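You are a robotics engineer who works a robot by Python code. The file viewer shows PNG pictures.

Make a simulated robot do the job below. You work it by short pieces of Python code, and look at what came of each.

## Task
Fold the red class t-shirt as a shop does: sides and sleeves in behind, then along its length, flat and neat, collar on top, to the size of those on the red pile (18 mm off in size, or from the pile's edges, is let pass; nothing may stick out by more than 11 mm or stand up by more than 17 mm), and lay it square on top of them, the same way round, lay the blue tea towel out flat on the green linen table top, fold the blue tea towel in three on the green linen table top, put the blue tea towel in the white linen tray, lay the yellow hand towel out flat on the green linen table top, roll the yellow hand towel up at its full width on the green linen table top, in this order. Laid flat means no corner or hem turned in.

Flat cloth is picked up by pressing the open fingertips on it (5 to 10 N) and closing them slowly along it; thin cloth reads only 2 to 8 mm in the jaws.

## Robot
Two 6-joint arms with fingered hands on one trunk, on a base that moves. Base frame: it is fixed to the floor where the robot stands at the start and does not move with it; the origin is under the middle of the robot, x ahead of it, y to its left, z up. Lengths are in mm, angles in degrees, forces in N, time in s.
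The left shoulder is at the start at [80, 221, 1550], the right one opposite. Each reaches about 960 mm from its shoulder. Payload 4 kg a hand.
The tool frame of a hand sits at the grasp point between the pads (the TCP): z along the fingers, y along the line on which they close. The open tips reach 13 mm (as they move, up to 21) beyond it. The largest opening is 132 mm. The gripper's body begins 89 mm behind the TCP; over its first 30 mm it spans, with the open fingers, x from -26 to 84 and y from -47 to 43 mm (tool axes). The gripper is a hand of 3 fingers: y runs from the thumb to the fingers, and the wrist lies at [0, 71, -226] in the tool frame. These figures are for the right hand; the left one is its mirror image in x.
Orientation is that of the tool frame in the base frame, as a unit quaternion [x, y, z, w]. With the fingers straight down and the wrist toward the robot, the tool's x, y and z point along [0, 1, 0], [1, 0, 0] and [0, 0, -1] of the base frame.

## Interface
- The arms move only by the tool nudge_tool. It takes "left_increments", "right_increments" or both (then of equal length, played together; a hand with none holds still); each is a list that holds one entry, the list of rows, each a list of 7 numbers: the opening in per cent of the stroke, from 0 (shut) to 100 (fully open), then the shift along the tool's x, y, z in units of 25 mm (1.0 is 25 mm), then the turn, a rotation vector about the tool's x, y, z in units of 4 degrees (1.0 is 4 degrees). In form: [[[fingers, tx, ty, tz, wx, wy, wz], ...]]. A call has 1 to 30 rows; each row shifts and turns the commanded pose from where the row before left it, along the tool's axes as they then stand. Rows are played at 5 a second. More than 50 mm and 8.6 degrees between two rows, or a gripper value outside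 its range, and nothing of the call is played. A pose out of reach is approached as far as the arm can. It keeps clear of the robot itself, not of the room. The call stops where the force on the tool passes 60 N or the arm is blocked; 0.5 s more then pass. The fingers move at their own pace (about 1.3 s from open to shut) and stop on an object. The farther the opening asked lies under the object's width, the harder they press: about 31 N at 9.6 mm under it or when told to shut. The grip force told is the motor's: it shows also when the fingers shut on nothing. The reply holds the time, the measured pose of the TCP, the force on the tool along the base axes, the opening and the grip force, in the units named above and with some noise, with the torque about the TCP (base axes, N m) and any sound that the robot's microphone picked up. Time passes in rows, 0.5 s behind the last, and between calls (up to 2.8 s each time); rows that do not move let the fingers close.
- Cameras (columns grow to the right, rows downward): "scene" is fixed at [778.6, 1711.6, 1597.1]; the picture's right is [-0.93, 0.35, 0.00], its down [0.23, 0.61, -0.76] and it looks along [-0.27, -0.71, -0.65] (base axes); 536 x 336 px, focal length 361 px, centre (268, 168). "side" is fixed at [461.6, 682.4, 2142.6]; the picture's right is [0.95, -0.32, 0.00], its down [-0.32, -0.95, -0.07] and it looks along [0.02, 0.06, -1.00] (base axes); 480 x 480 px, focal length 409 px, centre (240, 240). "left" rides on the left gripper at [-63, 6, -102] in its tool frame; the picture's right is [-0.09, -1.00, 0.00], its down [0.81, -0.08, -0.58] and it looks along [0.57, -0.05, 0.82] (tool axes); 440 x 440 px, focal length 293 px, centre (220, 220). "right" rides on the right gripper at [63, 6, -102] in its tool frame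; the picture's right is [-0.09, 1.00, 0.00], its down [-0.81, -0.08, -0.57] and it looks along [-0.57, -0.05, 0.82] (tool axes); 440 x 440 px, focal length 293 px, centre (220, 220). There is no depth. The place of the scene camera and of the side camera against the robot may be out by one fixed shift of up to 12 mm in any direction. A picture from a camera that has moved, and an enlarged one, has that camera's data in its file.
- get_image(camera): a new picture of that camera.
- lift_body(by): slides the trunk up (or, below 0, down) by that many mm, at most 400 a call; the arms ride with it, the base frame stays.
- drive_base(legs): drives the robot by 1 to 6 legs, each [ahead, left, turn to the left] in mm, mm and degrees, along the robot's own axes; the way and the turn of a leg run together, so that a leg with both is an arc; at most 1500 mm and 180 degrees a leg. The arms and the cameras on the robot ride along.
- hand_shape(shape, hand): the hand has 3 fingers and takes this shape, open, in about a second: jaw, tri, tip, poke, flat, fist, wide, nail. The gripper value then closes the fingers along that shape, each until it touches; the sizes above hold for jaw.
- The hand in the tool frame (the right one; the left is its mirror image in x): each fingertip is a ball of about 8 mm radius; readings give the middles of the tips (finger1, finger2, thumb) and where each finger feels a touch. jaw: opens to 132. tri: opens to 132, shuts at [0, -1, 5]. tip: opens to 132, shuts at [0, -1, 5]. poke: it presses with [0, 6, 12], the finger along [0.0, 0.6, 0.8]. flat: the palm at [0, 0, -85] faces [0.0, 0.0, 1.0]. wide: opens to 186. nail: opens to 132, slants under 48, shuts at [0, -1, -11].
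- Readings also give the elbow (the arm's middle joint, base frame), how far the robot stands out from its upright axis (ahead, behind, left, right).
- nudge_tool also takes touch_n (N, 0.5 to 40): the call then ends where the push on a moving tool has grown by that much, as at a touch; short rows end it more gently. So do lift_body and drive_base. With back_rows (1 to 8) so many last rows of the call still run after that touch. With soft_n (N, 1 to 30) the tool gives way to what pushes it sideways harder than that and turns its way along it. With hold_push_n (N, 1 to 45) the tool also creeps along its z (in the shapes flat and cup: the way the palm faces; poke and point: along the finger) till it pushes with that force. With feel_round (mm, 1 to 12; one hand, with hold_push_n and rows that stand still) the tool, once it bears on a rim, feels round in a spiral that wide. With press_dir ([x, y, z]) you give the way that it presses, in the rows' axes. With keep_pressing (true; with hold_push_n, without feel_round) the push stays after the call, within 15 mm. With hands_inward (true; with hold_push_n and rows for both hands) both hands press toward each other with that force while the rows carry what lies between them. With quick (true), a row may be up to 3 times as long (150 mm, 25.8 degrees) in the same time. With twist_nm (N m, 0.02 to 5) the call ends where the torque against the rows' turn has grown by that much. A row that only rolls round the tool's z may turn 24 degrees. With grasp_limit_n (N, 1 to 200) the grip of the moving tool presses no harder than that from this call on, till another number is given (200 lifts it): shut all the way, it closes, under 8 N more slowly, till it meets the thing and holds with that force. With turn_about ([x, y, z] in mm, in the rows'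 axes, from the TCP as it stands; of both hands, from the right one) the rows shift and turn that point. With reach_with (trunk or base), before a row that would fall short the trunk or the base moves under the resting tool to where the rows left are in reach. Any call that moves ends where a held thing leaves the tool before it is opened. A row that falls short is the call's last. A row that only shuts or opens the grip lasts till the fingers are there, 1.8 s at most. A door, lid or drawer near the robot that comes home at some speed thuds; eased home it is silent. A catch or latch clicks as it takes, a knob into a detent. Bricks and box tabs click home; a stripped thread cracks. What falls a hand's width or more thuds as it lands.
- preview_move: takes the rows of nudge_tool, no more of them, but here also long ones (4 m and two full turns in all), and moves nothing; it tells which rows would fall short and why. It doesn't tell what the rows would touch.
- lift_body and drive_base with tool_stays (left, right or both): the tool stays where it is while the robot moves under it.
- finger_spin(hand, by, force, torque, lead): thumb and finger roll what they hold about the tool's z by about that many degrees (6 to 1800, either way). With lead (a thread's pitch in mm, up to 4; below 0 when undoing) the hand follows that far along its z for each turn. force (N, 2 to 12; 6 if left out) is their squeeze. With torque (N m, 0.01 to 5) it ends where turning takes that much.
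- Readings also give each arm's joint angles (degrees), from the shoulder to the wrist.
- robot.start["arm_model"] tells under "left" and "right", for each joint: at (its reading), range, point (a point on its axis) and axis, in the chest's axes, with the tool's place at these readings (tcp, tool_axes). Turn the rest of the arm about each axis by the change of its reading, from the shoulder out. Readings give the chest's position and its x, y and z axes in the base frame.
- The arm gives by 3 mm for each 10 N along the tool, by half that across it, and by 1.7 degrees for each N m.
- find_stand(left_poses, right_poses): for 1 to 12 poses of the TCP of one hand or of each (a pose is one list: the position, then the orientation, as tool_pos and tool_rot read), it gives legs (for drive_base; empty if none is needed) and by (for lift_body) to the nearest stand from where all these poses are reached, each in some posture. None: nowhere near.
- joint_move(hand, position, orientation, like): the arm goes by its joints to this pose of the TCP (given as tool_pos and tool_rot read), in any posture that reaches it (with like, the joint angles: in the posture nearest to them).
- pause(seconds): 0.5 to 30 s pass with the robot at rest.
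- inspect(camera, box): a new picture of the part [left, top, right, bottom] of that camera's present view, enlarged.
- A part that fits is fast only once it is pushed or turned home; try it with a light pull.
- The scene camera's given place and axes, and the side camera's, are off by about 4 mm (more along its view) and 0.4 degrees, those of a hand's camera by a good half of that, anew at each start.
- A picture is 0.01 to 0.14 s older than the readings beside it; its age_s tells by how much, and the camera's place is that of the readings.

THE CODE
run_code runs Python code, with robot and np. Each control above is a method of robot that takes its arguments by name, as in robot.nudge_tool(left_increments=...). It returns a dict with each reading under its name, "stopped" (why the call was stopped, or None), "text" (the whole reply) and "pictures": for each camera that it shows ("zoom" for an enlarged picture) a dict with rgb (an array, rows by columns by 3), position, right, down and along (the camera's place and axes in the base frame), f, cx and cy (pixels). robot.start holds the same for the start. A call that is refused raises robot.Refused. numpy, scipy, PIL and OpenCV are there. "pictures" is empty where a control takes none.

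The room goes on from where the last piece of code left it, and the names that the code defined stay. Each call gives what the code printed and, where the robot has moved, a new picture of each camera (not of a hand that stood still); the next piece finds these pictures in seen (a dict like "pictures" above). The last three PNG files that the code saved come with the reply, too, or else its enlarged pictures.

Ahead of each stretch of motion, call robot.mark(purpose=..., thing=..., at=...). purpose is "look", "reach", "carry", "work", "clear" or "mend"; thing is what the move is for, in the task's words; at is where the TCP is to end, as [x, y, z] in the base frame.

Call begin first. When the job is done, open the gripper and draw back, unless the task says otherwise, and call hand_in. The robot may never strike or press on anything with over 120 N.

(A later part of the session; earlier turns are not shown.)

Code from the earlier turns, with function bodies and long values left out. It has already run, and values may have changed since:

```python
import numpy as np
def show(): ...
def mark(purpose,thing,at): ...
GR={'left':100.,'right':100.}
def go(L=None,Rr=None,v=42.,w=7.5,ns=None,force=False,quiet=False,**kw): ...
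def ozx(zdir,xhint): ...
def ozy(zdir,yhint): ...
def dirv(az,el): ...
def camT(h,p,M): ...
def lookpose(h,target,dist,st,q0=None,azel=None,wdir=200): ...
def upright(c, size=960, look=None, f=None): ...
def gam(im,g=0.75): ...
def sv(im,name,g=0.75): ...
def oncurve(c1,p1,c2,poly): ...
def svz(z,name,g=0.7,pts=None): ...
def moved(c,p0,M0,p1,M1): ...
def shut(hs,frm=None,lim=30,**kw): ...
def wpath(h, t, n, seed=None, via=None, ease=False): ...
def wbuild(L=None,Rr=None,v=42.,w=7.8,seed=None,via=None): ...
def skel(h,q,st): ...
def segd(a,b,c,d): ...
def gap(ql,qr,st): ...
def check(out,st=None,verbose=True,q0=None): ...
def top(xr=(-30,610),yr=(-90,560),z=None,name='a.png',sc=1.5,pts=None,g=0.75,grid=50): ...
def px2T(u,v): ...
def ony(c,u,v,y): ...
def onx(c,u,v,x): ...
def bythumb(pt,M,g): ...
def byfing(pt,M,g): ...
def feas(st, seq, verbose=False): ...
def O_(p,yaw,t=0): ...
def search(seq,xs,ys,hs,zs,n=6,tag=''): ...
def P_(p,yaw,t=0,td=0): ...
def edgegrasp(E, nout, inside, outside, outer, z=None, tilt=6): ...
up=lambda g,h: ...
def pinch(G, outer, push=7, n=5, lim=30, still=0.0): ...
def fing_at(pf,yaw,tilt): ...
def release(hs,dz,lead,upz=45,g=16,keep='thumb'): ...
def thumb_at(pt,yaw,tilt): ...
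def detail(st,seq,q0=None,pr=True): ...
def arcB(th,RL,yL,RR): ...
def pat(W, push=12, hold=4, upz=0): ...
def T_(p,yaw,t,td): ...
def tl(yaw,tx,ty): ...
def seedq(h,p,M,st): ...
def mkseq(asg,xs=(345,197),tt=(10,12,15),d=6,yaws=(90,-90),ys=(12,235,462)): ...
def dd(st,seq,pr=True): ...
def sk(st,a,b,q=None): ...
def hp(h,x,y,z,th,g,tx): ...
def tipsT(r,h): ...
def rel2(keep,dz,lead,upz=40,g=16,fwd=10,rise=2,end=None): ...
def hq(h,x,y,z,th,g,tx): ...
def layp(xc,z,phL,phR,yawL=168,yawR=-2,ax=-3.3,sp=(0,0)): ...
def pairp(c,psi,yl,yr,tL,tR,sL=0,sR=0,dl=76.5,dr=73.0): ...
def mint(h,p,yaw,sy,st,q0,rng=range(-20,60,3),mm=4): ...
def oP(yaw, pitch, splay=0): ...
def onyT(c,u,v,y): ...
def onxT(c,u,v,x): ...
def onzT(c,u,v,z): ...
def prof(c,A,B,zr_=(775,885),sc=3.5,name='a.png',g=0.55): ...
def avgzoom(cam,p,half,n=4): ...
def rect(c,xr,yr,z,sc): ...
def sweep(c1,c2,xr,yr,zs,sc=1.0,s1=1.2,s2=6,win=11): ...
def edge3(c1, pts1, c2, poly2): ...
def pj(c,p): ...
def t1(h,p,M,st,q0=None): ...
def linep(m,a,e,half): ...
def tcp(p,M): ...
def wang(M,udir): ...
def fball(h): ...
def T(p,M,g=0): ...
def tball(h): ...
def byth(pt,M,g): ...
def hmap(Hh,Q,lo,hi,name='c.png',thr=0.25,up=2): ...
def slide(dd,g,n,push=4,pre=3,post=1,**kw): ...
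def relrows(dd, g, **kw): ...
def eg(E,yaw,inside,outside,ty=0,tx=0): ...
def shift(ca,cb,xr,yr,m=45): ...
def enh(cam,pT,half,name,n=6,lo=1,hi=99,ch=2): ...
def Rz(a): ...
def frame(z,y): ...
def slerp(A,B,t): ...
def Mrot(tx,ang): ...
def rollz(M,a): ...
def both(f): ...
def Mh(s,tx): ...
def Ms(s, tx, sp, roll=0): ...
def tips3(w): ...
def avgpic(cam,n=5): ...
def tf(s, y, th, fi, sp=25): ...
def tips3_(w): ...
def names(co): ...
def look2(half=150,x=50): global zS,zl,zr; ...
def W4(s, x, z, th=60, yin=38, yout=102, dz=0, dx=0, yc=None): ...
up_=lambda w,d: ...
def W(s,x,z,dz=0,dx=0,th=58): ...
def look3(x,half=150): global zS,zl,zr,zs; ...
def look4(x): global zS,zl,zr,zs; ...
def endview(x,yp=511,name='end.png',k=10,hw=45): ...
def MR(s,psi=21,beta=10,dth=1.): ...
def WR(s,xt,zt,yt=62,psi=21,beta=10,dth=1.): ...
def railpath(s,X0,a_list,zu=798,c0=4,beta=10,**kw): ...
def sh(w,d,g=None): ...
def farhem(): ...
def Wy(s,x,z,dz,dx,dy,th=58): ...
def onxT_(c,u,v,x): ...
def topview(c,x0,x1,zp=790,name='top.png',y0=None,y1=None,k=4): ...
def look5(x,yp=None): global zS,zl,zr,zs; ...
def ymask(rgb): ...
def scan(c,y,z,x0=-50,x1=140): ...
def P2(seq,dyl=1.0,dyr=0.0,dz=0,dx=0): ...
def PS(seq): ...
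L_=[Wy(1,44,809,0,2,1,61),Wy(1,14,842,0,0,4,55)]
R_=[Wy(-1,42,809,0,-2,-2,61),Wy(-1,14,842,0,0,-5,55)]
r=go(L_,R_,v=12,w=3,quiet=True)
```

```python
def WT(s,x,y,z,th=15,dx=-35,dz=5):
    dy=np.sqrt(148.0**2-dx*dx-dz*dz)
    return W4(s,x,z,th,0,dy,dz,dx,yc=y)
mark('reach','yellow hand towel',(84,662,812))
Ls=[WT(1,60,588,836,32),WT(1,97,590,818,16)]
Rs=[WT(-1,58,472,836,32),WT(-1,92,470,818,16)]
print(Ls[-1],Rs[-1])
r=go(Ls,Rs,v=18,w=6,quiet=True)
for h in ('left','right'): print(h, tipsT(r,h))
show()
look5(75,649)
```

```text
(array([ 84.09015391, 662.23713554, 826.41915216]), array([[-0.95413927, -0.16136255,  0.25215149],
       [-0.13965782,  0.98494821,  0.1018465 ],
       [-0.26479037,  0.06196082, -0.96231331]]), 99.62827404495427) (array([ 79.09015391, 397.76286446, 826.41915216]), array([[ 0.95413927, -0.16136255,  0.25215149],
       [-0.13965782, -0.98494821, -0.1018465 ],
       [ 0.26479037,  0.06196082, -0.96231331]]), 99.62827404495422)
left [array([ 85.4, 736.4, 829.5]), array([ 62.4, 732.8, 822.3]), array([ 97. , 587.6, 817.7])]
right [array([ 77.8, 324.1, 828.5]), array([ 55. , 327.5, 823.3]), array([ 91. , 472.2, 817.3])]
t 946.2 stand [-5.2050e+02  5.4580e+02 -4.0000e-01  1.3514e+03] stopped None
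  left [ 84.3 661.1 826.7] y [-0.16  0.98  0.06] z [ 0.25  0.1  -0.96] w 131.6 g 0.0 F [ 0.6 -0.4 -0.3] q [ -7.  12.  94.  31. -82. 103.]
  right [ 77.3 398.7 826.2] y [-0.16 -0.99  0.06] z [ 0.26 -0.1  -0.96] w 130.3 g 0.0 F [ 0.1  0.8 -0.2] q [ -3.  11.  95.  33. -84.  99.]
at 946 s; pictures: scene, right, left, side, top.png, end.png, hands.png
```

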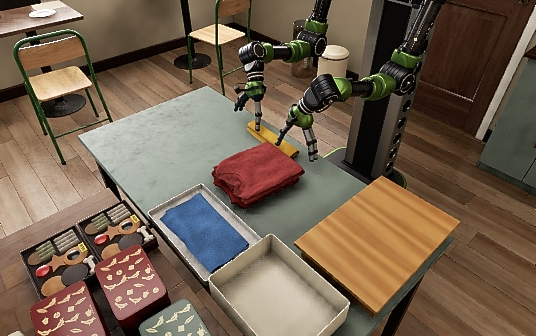

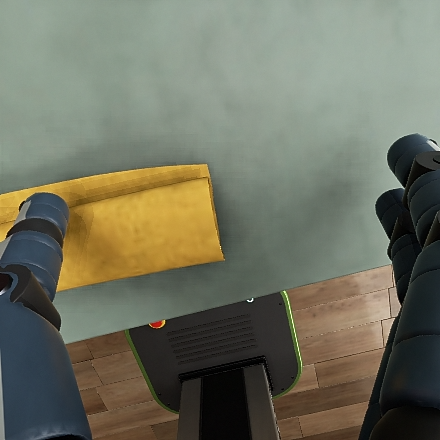

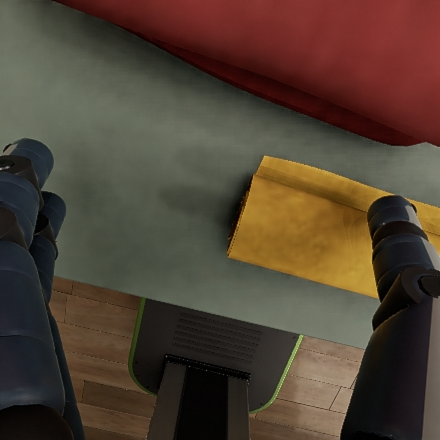

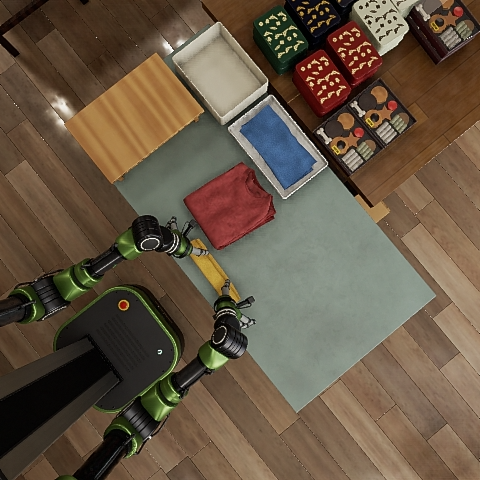

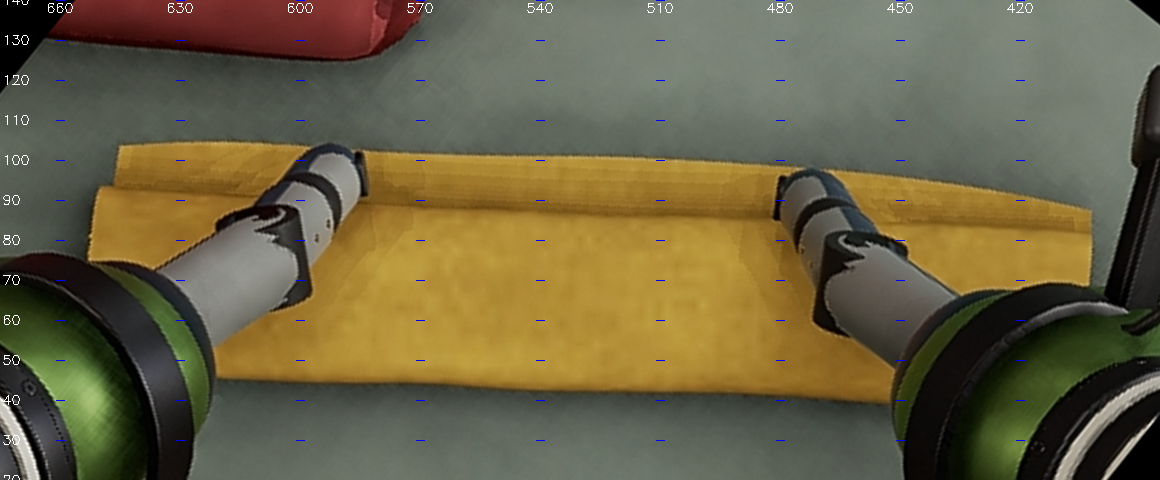

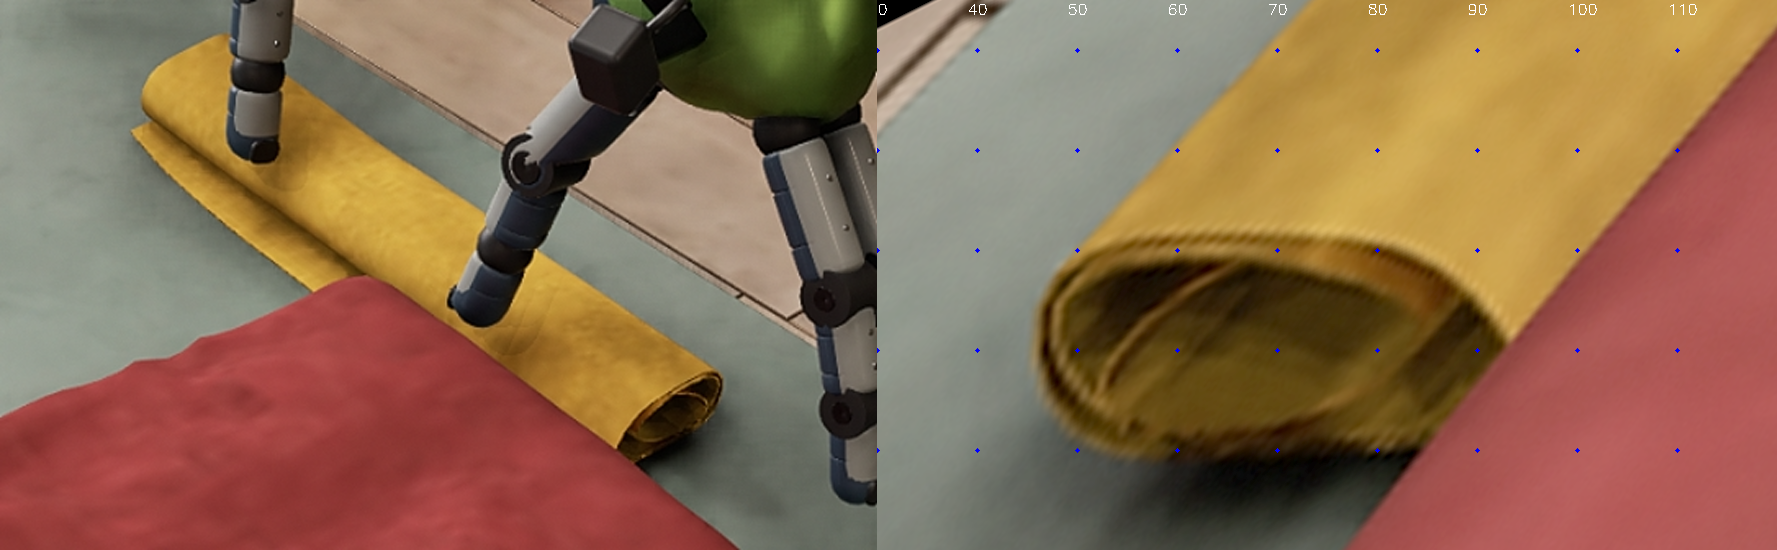

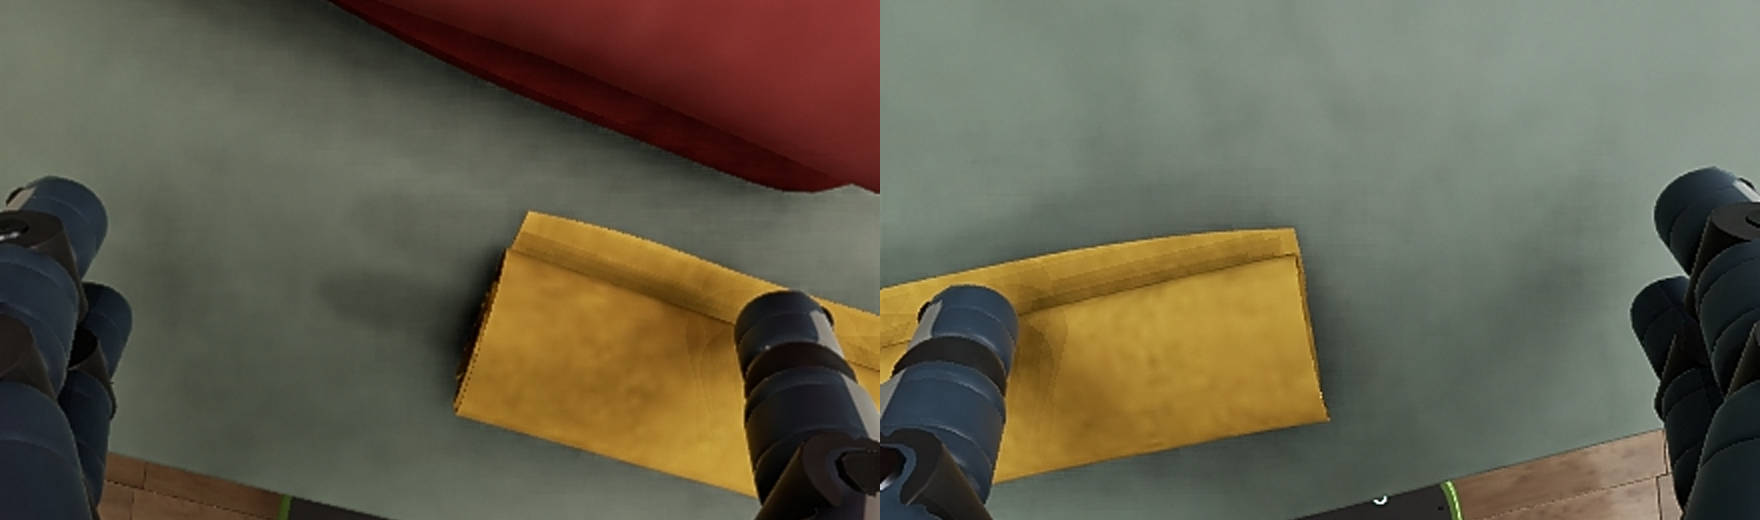

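```python
mark('work','yellow hand towel',(72,661,798))
r=go([WT(1,98,589,800,16),WT(1,97.5,589,790.5,16)],[WT(-1,93,471,800,16),WT(-1,92.5,471,790.5,16)],v=7,w=4,quiet=True)
r=slide({'left':(-14,0,0),'right':(-11,0,0)},GR,5,push=4,pre=3,post=0)
for h in ('left','right'): print(h, tipsT(r,h), r[h+'_touch'])
look5(65,649)
```

```text
t 949.9 stand [-5.2050e+02  5.4580e+02 -4.0000e-01  1.3522e+03] stopped None
  left [ 72.8 662.9 796.4] y [-0.16  0.99  0.05] z [ 0.26  0.09 -0.96] w 131.7 g 0.0 F [ 1.6 -0.2  4.3] q [ -7.  10.  91.  32. -78. 100.]
  right [ 72.4 397.5 795.2] y [-0.17 -0.99  0.05] z [ 0.26 -0.09 -0.96] w 131.1 g 0.1 F [0.3 0.5 4.4] q [ -3.  10.  92.  34. -80.  96.]
Traceback (most recent call last):
  File "code438", line 4, in <module>
    for h in ('left','right'): print(h, tipsT(r,h), r[h+'_touch'])
                                                    ~^^^^^^^^^^^^
KeyError: 'left_touch'
at 950 s; pictures: scene, right, left, side
```

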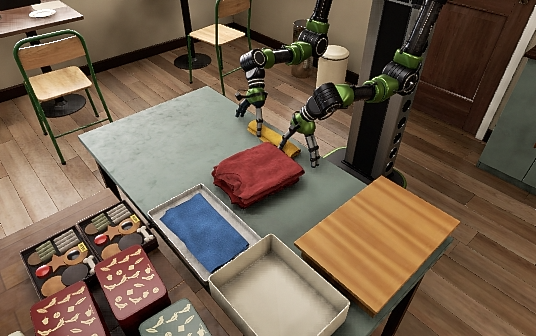

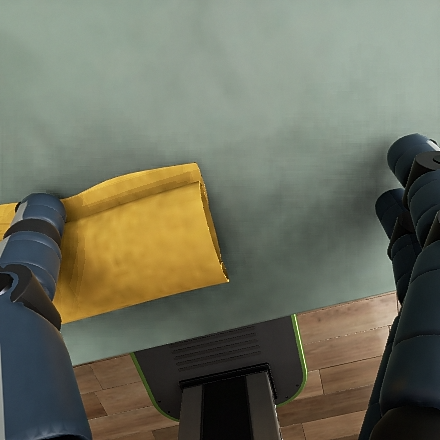

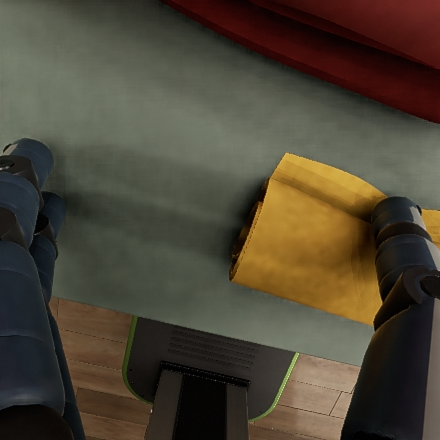

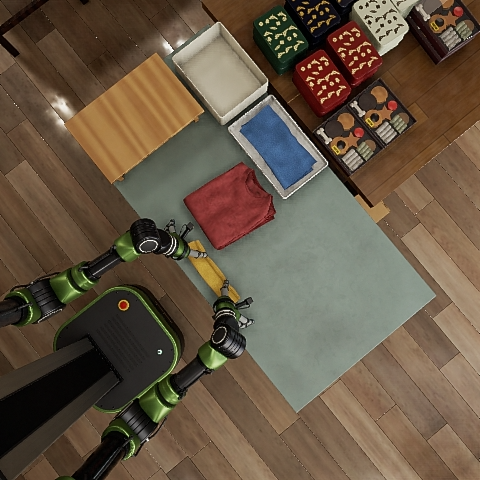

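```python
for h in ('left','right'): print(h, tipsT(r,h))
print([l for l in r['text'].split('\n') if 'touch' in l])
look5(65,649)
```

```text
left [array([ 73.9, 738.3, 798.3]), array([ 50.9, 734.5, 791. ]), array([ 86.6, 587.5, 788.5])]
right [array([ 72.6, 322.8, 796.7]), array([ 49.8, 326.3, 791.5]), array([ 85.7, 472.1, 787.8])]
[]
at 950 s; pictures: top.png, end.png, hands.png
```

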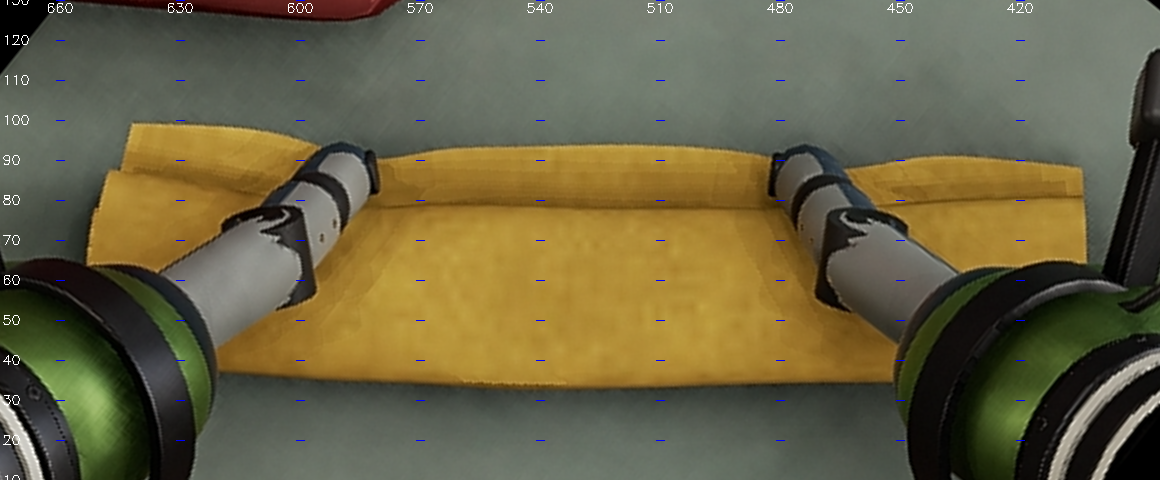

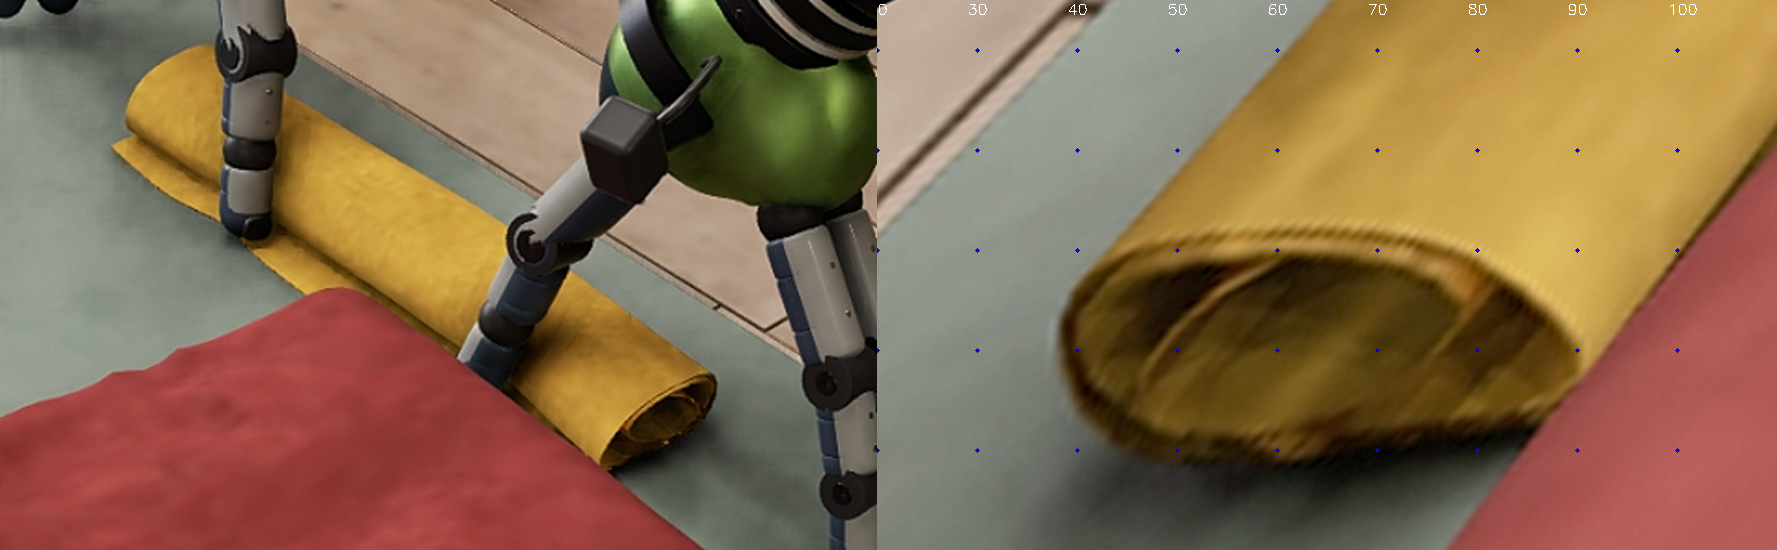

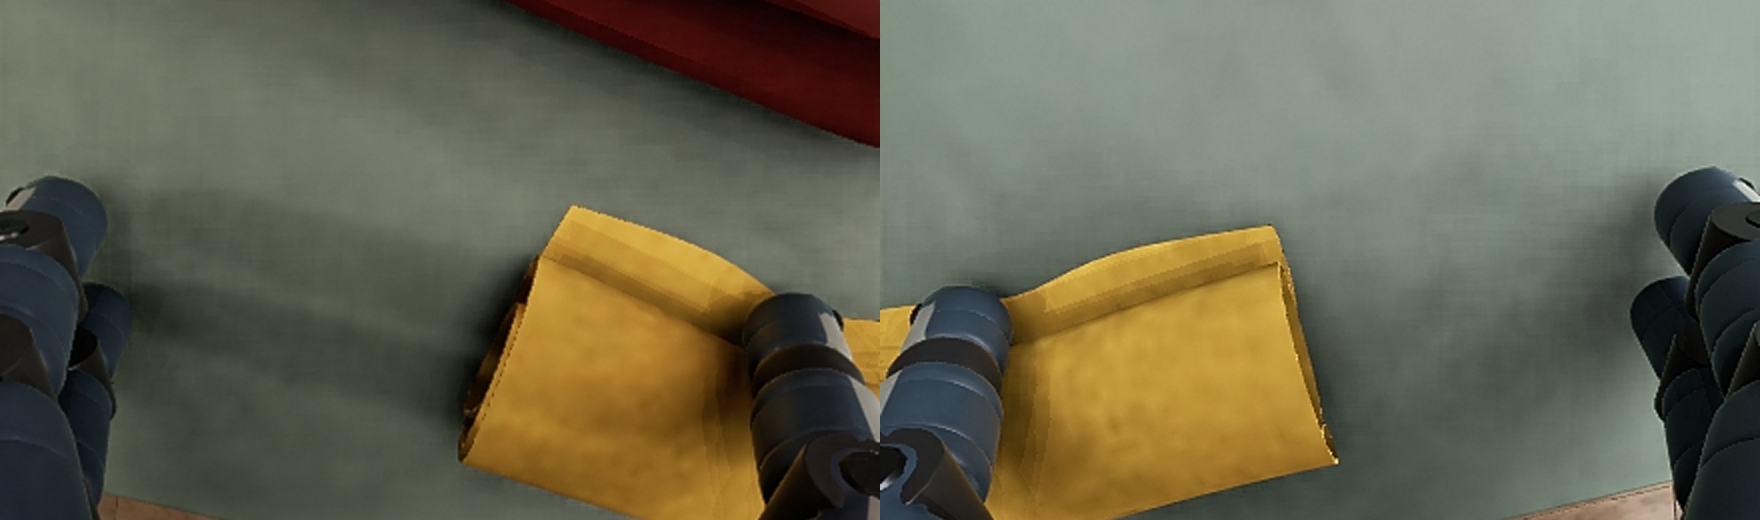

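```python
mark('work','yellow hand towel',(44,662,797))
r=slide({'left':(-29,0,0),'right':(-25,0,0)},GR,8,push=4,pre=0,post=1)
for h in ('left','right'): print(h, tipsT(r,h))
look5(40,649)
```

```text
t 952.4 stand [-5.205e+02  5.458e+02 -4.000e-01  1.350e+03] stopped None
  left [ 44.6 662.4 796. ] y [-0.17  0.98  0.04] z [ 0.26  0.09 -0.96] w 131.7 g 0.1 F [2.4 0.3 7.7] q [ -7.   6.  97.  32. -78. 101.]
  right [ 47.8 396.2 797.2] y [-0.17 -0.99  0.04] z [ 0.26 -0.09 -0.96] w 130.8 g 0.1 F [ 0.4 -0.6  6.6] q [ -3.   6.  96.  34. -80.  97.]
left [array([ 45.2, 737.8, 797.4]), array([ 22.3, 733.9, 790. ]), array([ 58.6, 588.9, 790. ])]
right [array([ 48. , 321.5, 798.6]), array([ 25.2, 325. , 793.4]), array([ 61.8, 470.1, 790.7])]
at 952 s; pictures: scene, right, left, side, top.png, end.png, hands.png
```

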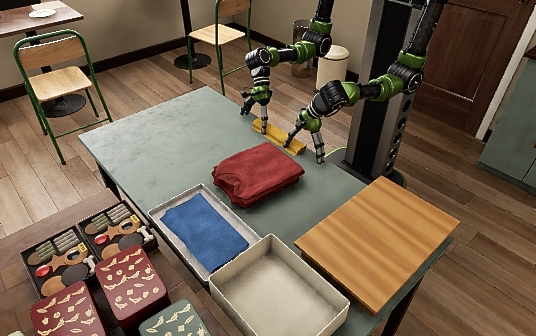

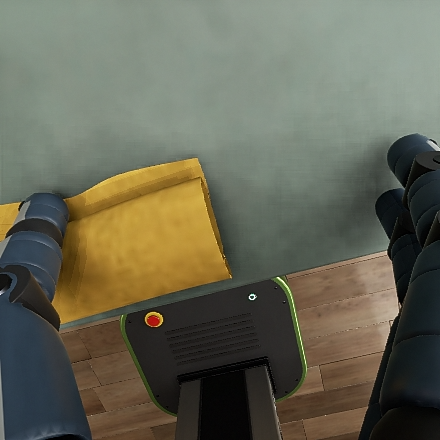

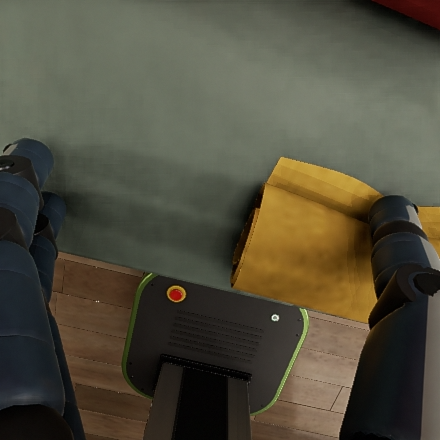

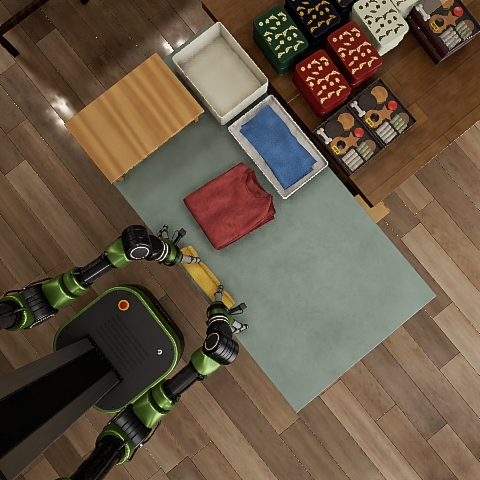

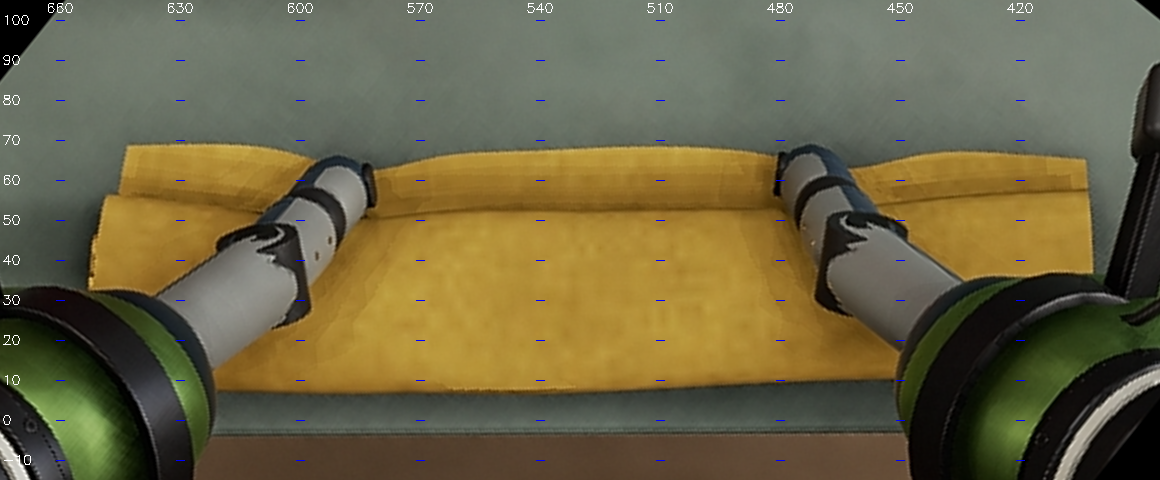

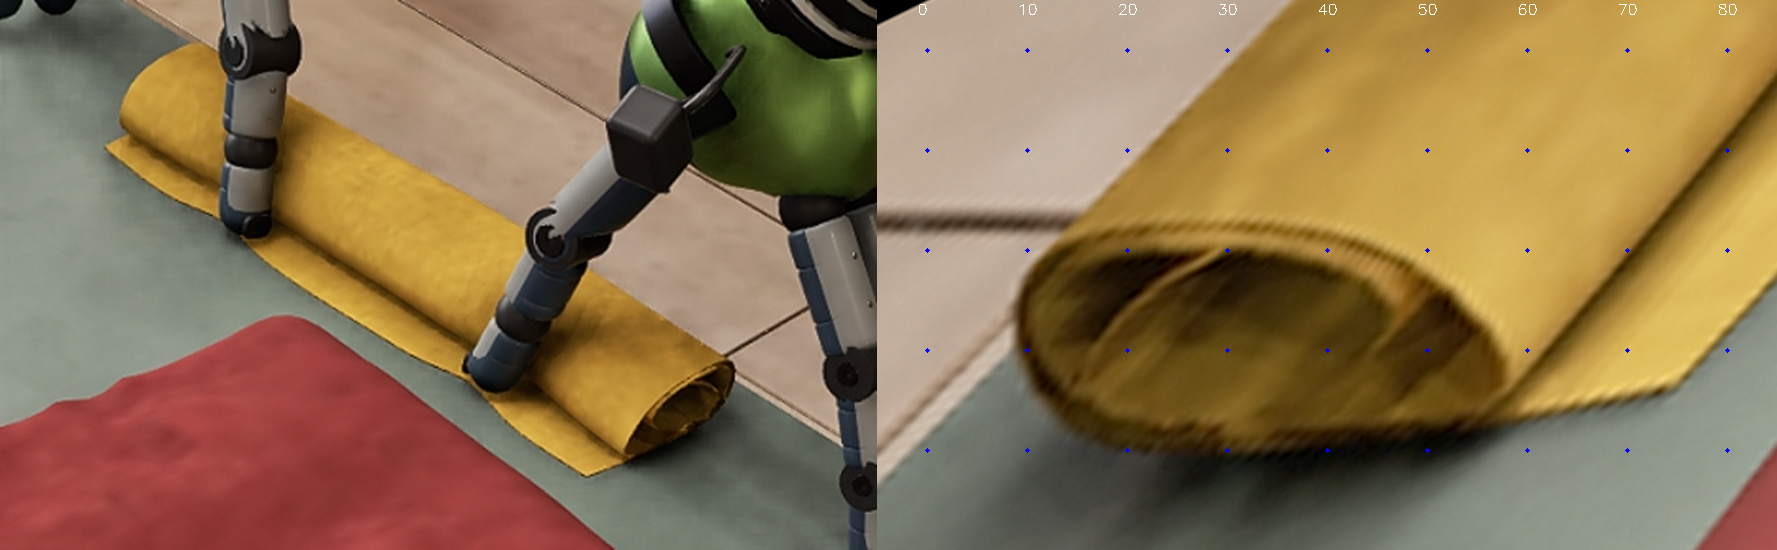

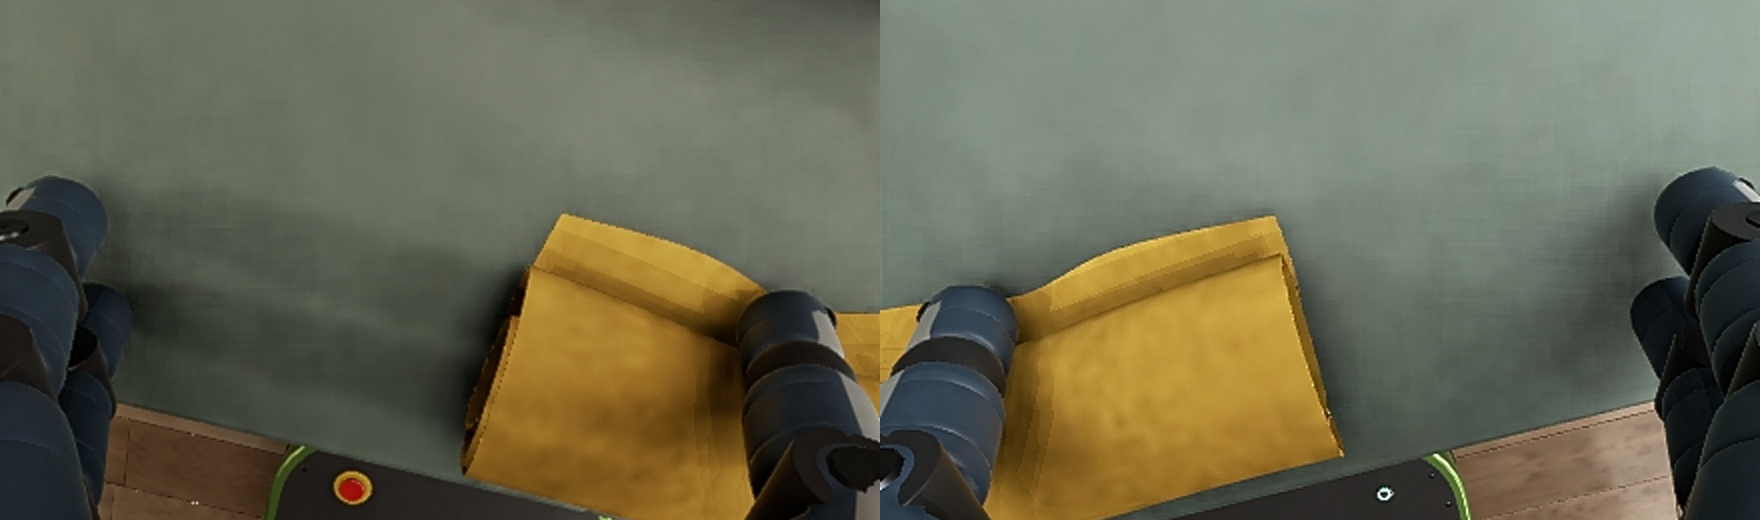

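```python
mark('reach','yellow hand towel',(-5,601,800))
Ls=[WT(1,63,589,801,16),WT(1,62,588,820,18,dx=-30),Wy(1,16,824,0,0,2,38),Wy(1,-10,810,0,0,0.5,51),Wy(1,-6,794,0,0.5,0.5,54)]
Rs=[WT(-1,66,470,801,16),WT(-1,64,471,820,18,dx=-30),Wy(-1,17,824,0,0,-3,38),Wy(-1,-9,810,0,0,-1.5,51),Wy(-1,-4,794,0,1.5,-1.5,54)]
r=go(Ls,Rs,v=16,w=6,quiet=True)
for h in ('left','right'): print(h, tipsT(r,h))
show()
look5(40,649)
```

```text
left [array([  4.6, 630.4, 808.5]), array([ -8.8, 635.5, 788.9]), array([-10.2, 571.1, 788.3])]
right [array([  9.9, 429.7, 810.7]), array([ -4. , 425. , 791.1]), array([ -5.9, 486.9, 790.6])]
t 955.6 stand [-5.2050e+02  5.4580e+02 -4.0000e-01  1.3519e+03] stopped None
  left [ -9.6 602.3 796.3] y [0.11 0.98 0.18] z [ 0.8   0.02 -0.6 ] w 46.5 g 0.1 F [-1.1 -0.2  0. ] q [-21. -16. 106.  33. -44.  66.]
  right [ -5.  457.1 798.3] y [ 0.12 -0.98  0.17] z [ 0.81 -0.   -0.59] w 44.5 g 0.0 F [0.3 0.9 8.5] q [-14. -17. 107.  41. -48.  55.]
at 956 s; pictures: scene, right, left, side, top.png, end.png, hands.png
```

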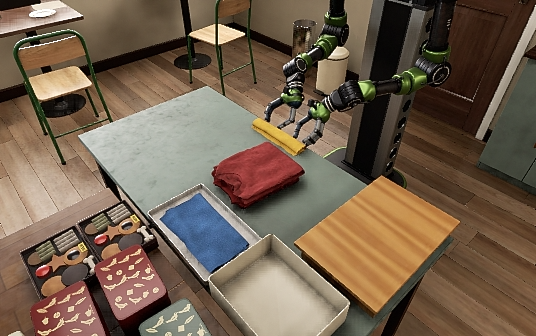

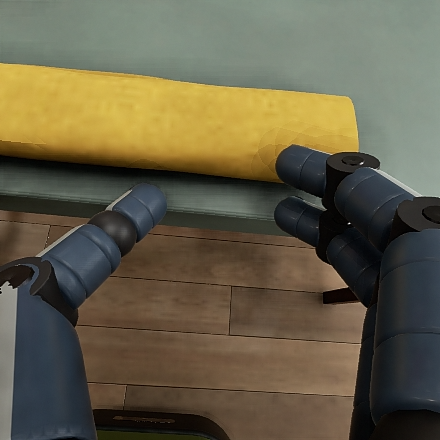

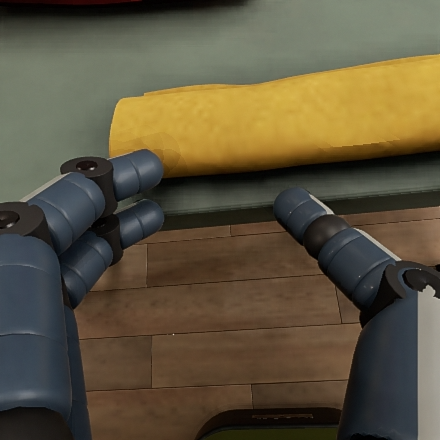

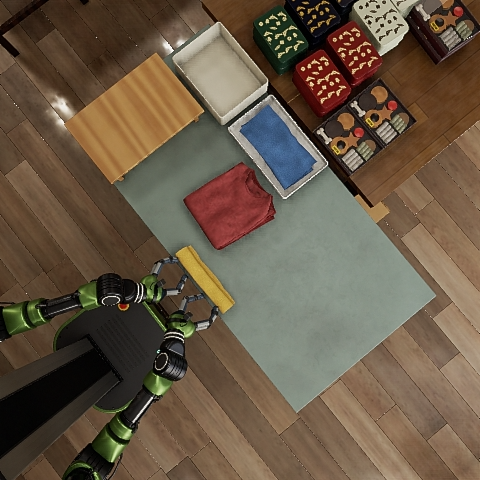

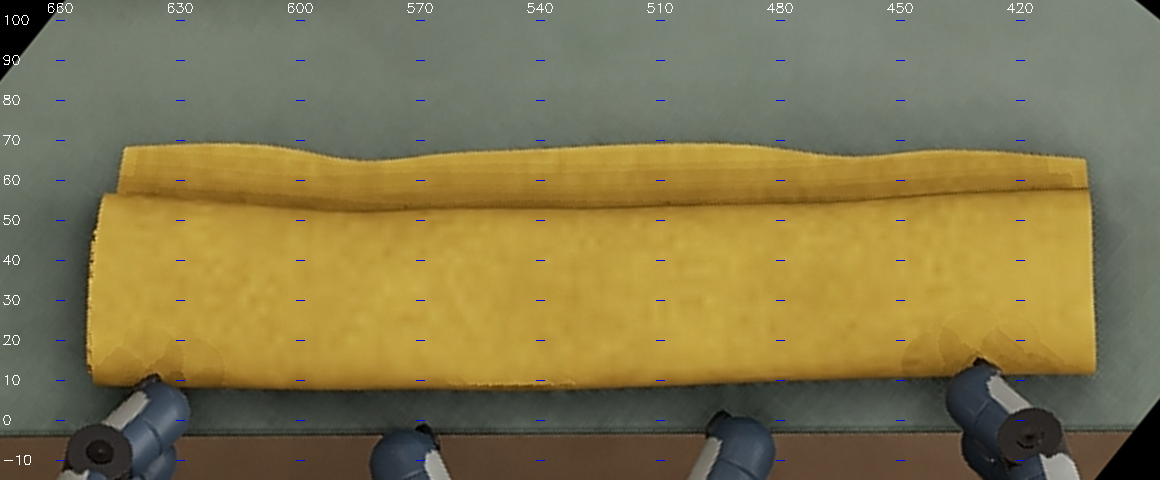

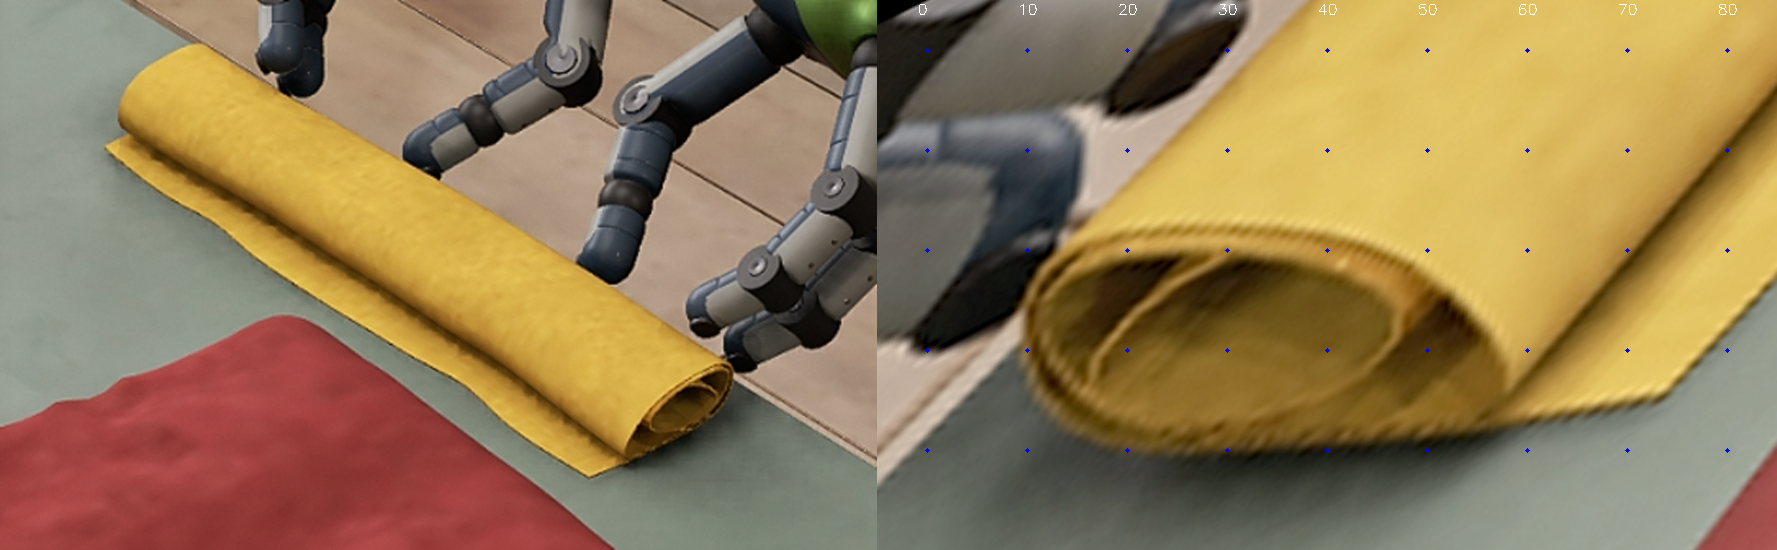

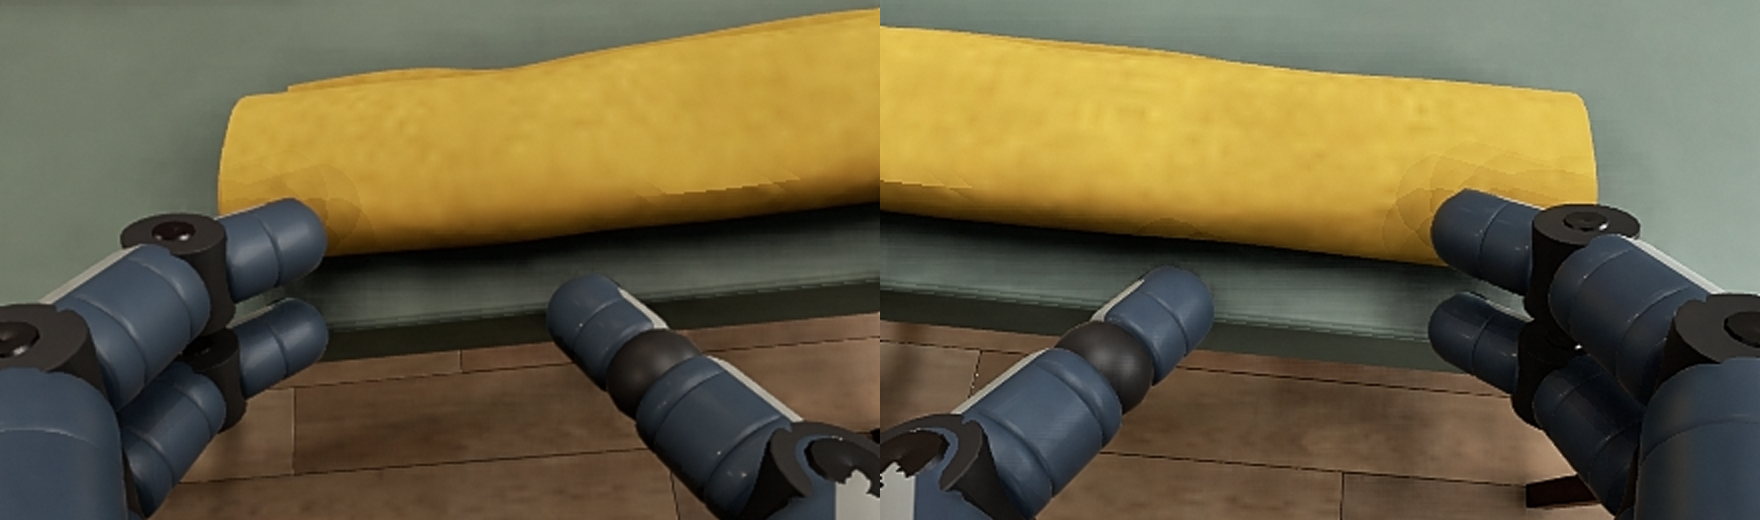

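```python
mark('work','yellow hand towel',(40,601,812))
seq=[(-8,793,54),(1,792.5,55),(6,797,57),(12.5,801.5,59),(21.5,804,61),(31,804.5,61),(39,805,61)]
L_=[Wy(1,x_,z_,0,0.5,0.5,t_) for x_,z_,t_ in seq]
R_=[Wy(-1,max(x_+2,-5),z_+2.6,0,1.5,-1.5,t_) for x_,z_,t_ in seq]
r=go(L_,R_,v=4.5,w=3,quiet=True)
for h in ('left','right'): print(h, tipsT(r,h))
show()
look5(60,649)
```

```text
left [array([ 52.9, 629.9, 825. ]), array([ 42.4, 634.5, 803.7]), array([ 40.7, 570.2, 804.7])]
right [array([ 54.4, 429.1, 825.2]), array([ 42.8, 424.6, 804.1]), array([ 41. , 487.8, 804.3])]
t 959.5 stand [-5.2050e+02  5.4580e+02 -4.0000e-01  1.3501e+03] stopped None
  left [ 40.3 601.6 811.8] y [0.09 0.98 0.17] z [ 0.88  0.   -0.48] w 45.6 g 0.1 F [ 0.6 -0.6 -0.3] q [-19. -11. 101.  40. -38.  54.]
  right [ 40.9 456.6 811.4] y [ 0.11 -0.98  0.18] z [ 0.87  0.   -0.49] w 44.9 g 0.0 F [-0.2  0.5  0.2] q [-12. -12. 102.  46. -44.  46.]
at 959 s; pictures: scene, right, left, side, top.png, end.png, hands.png
```

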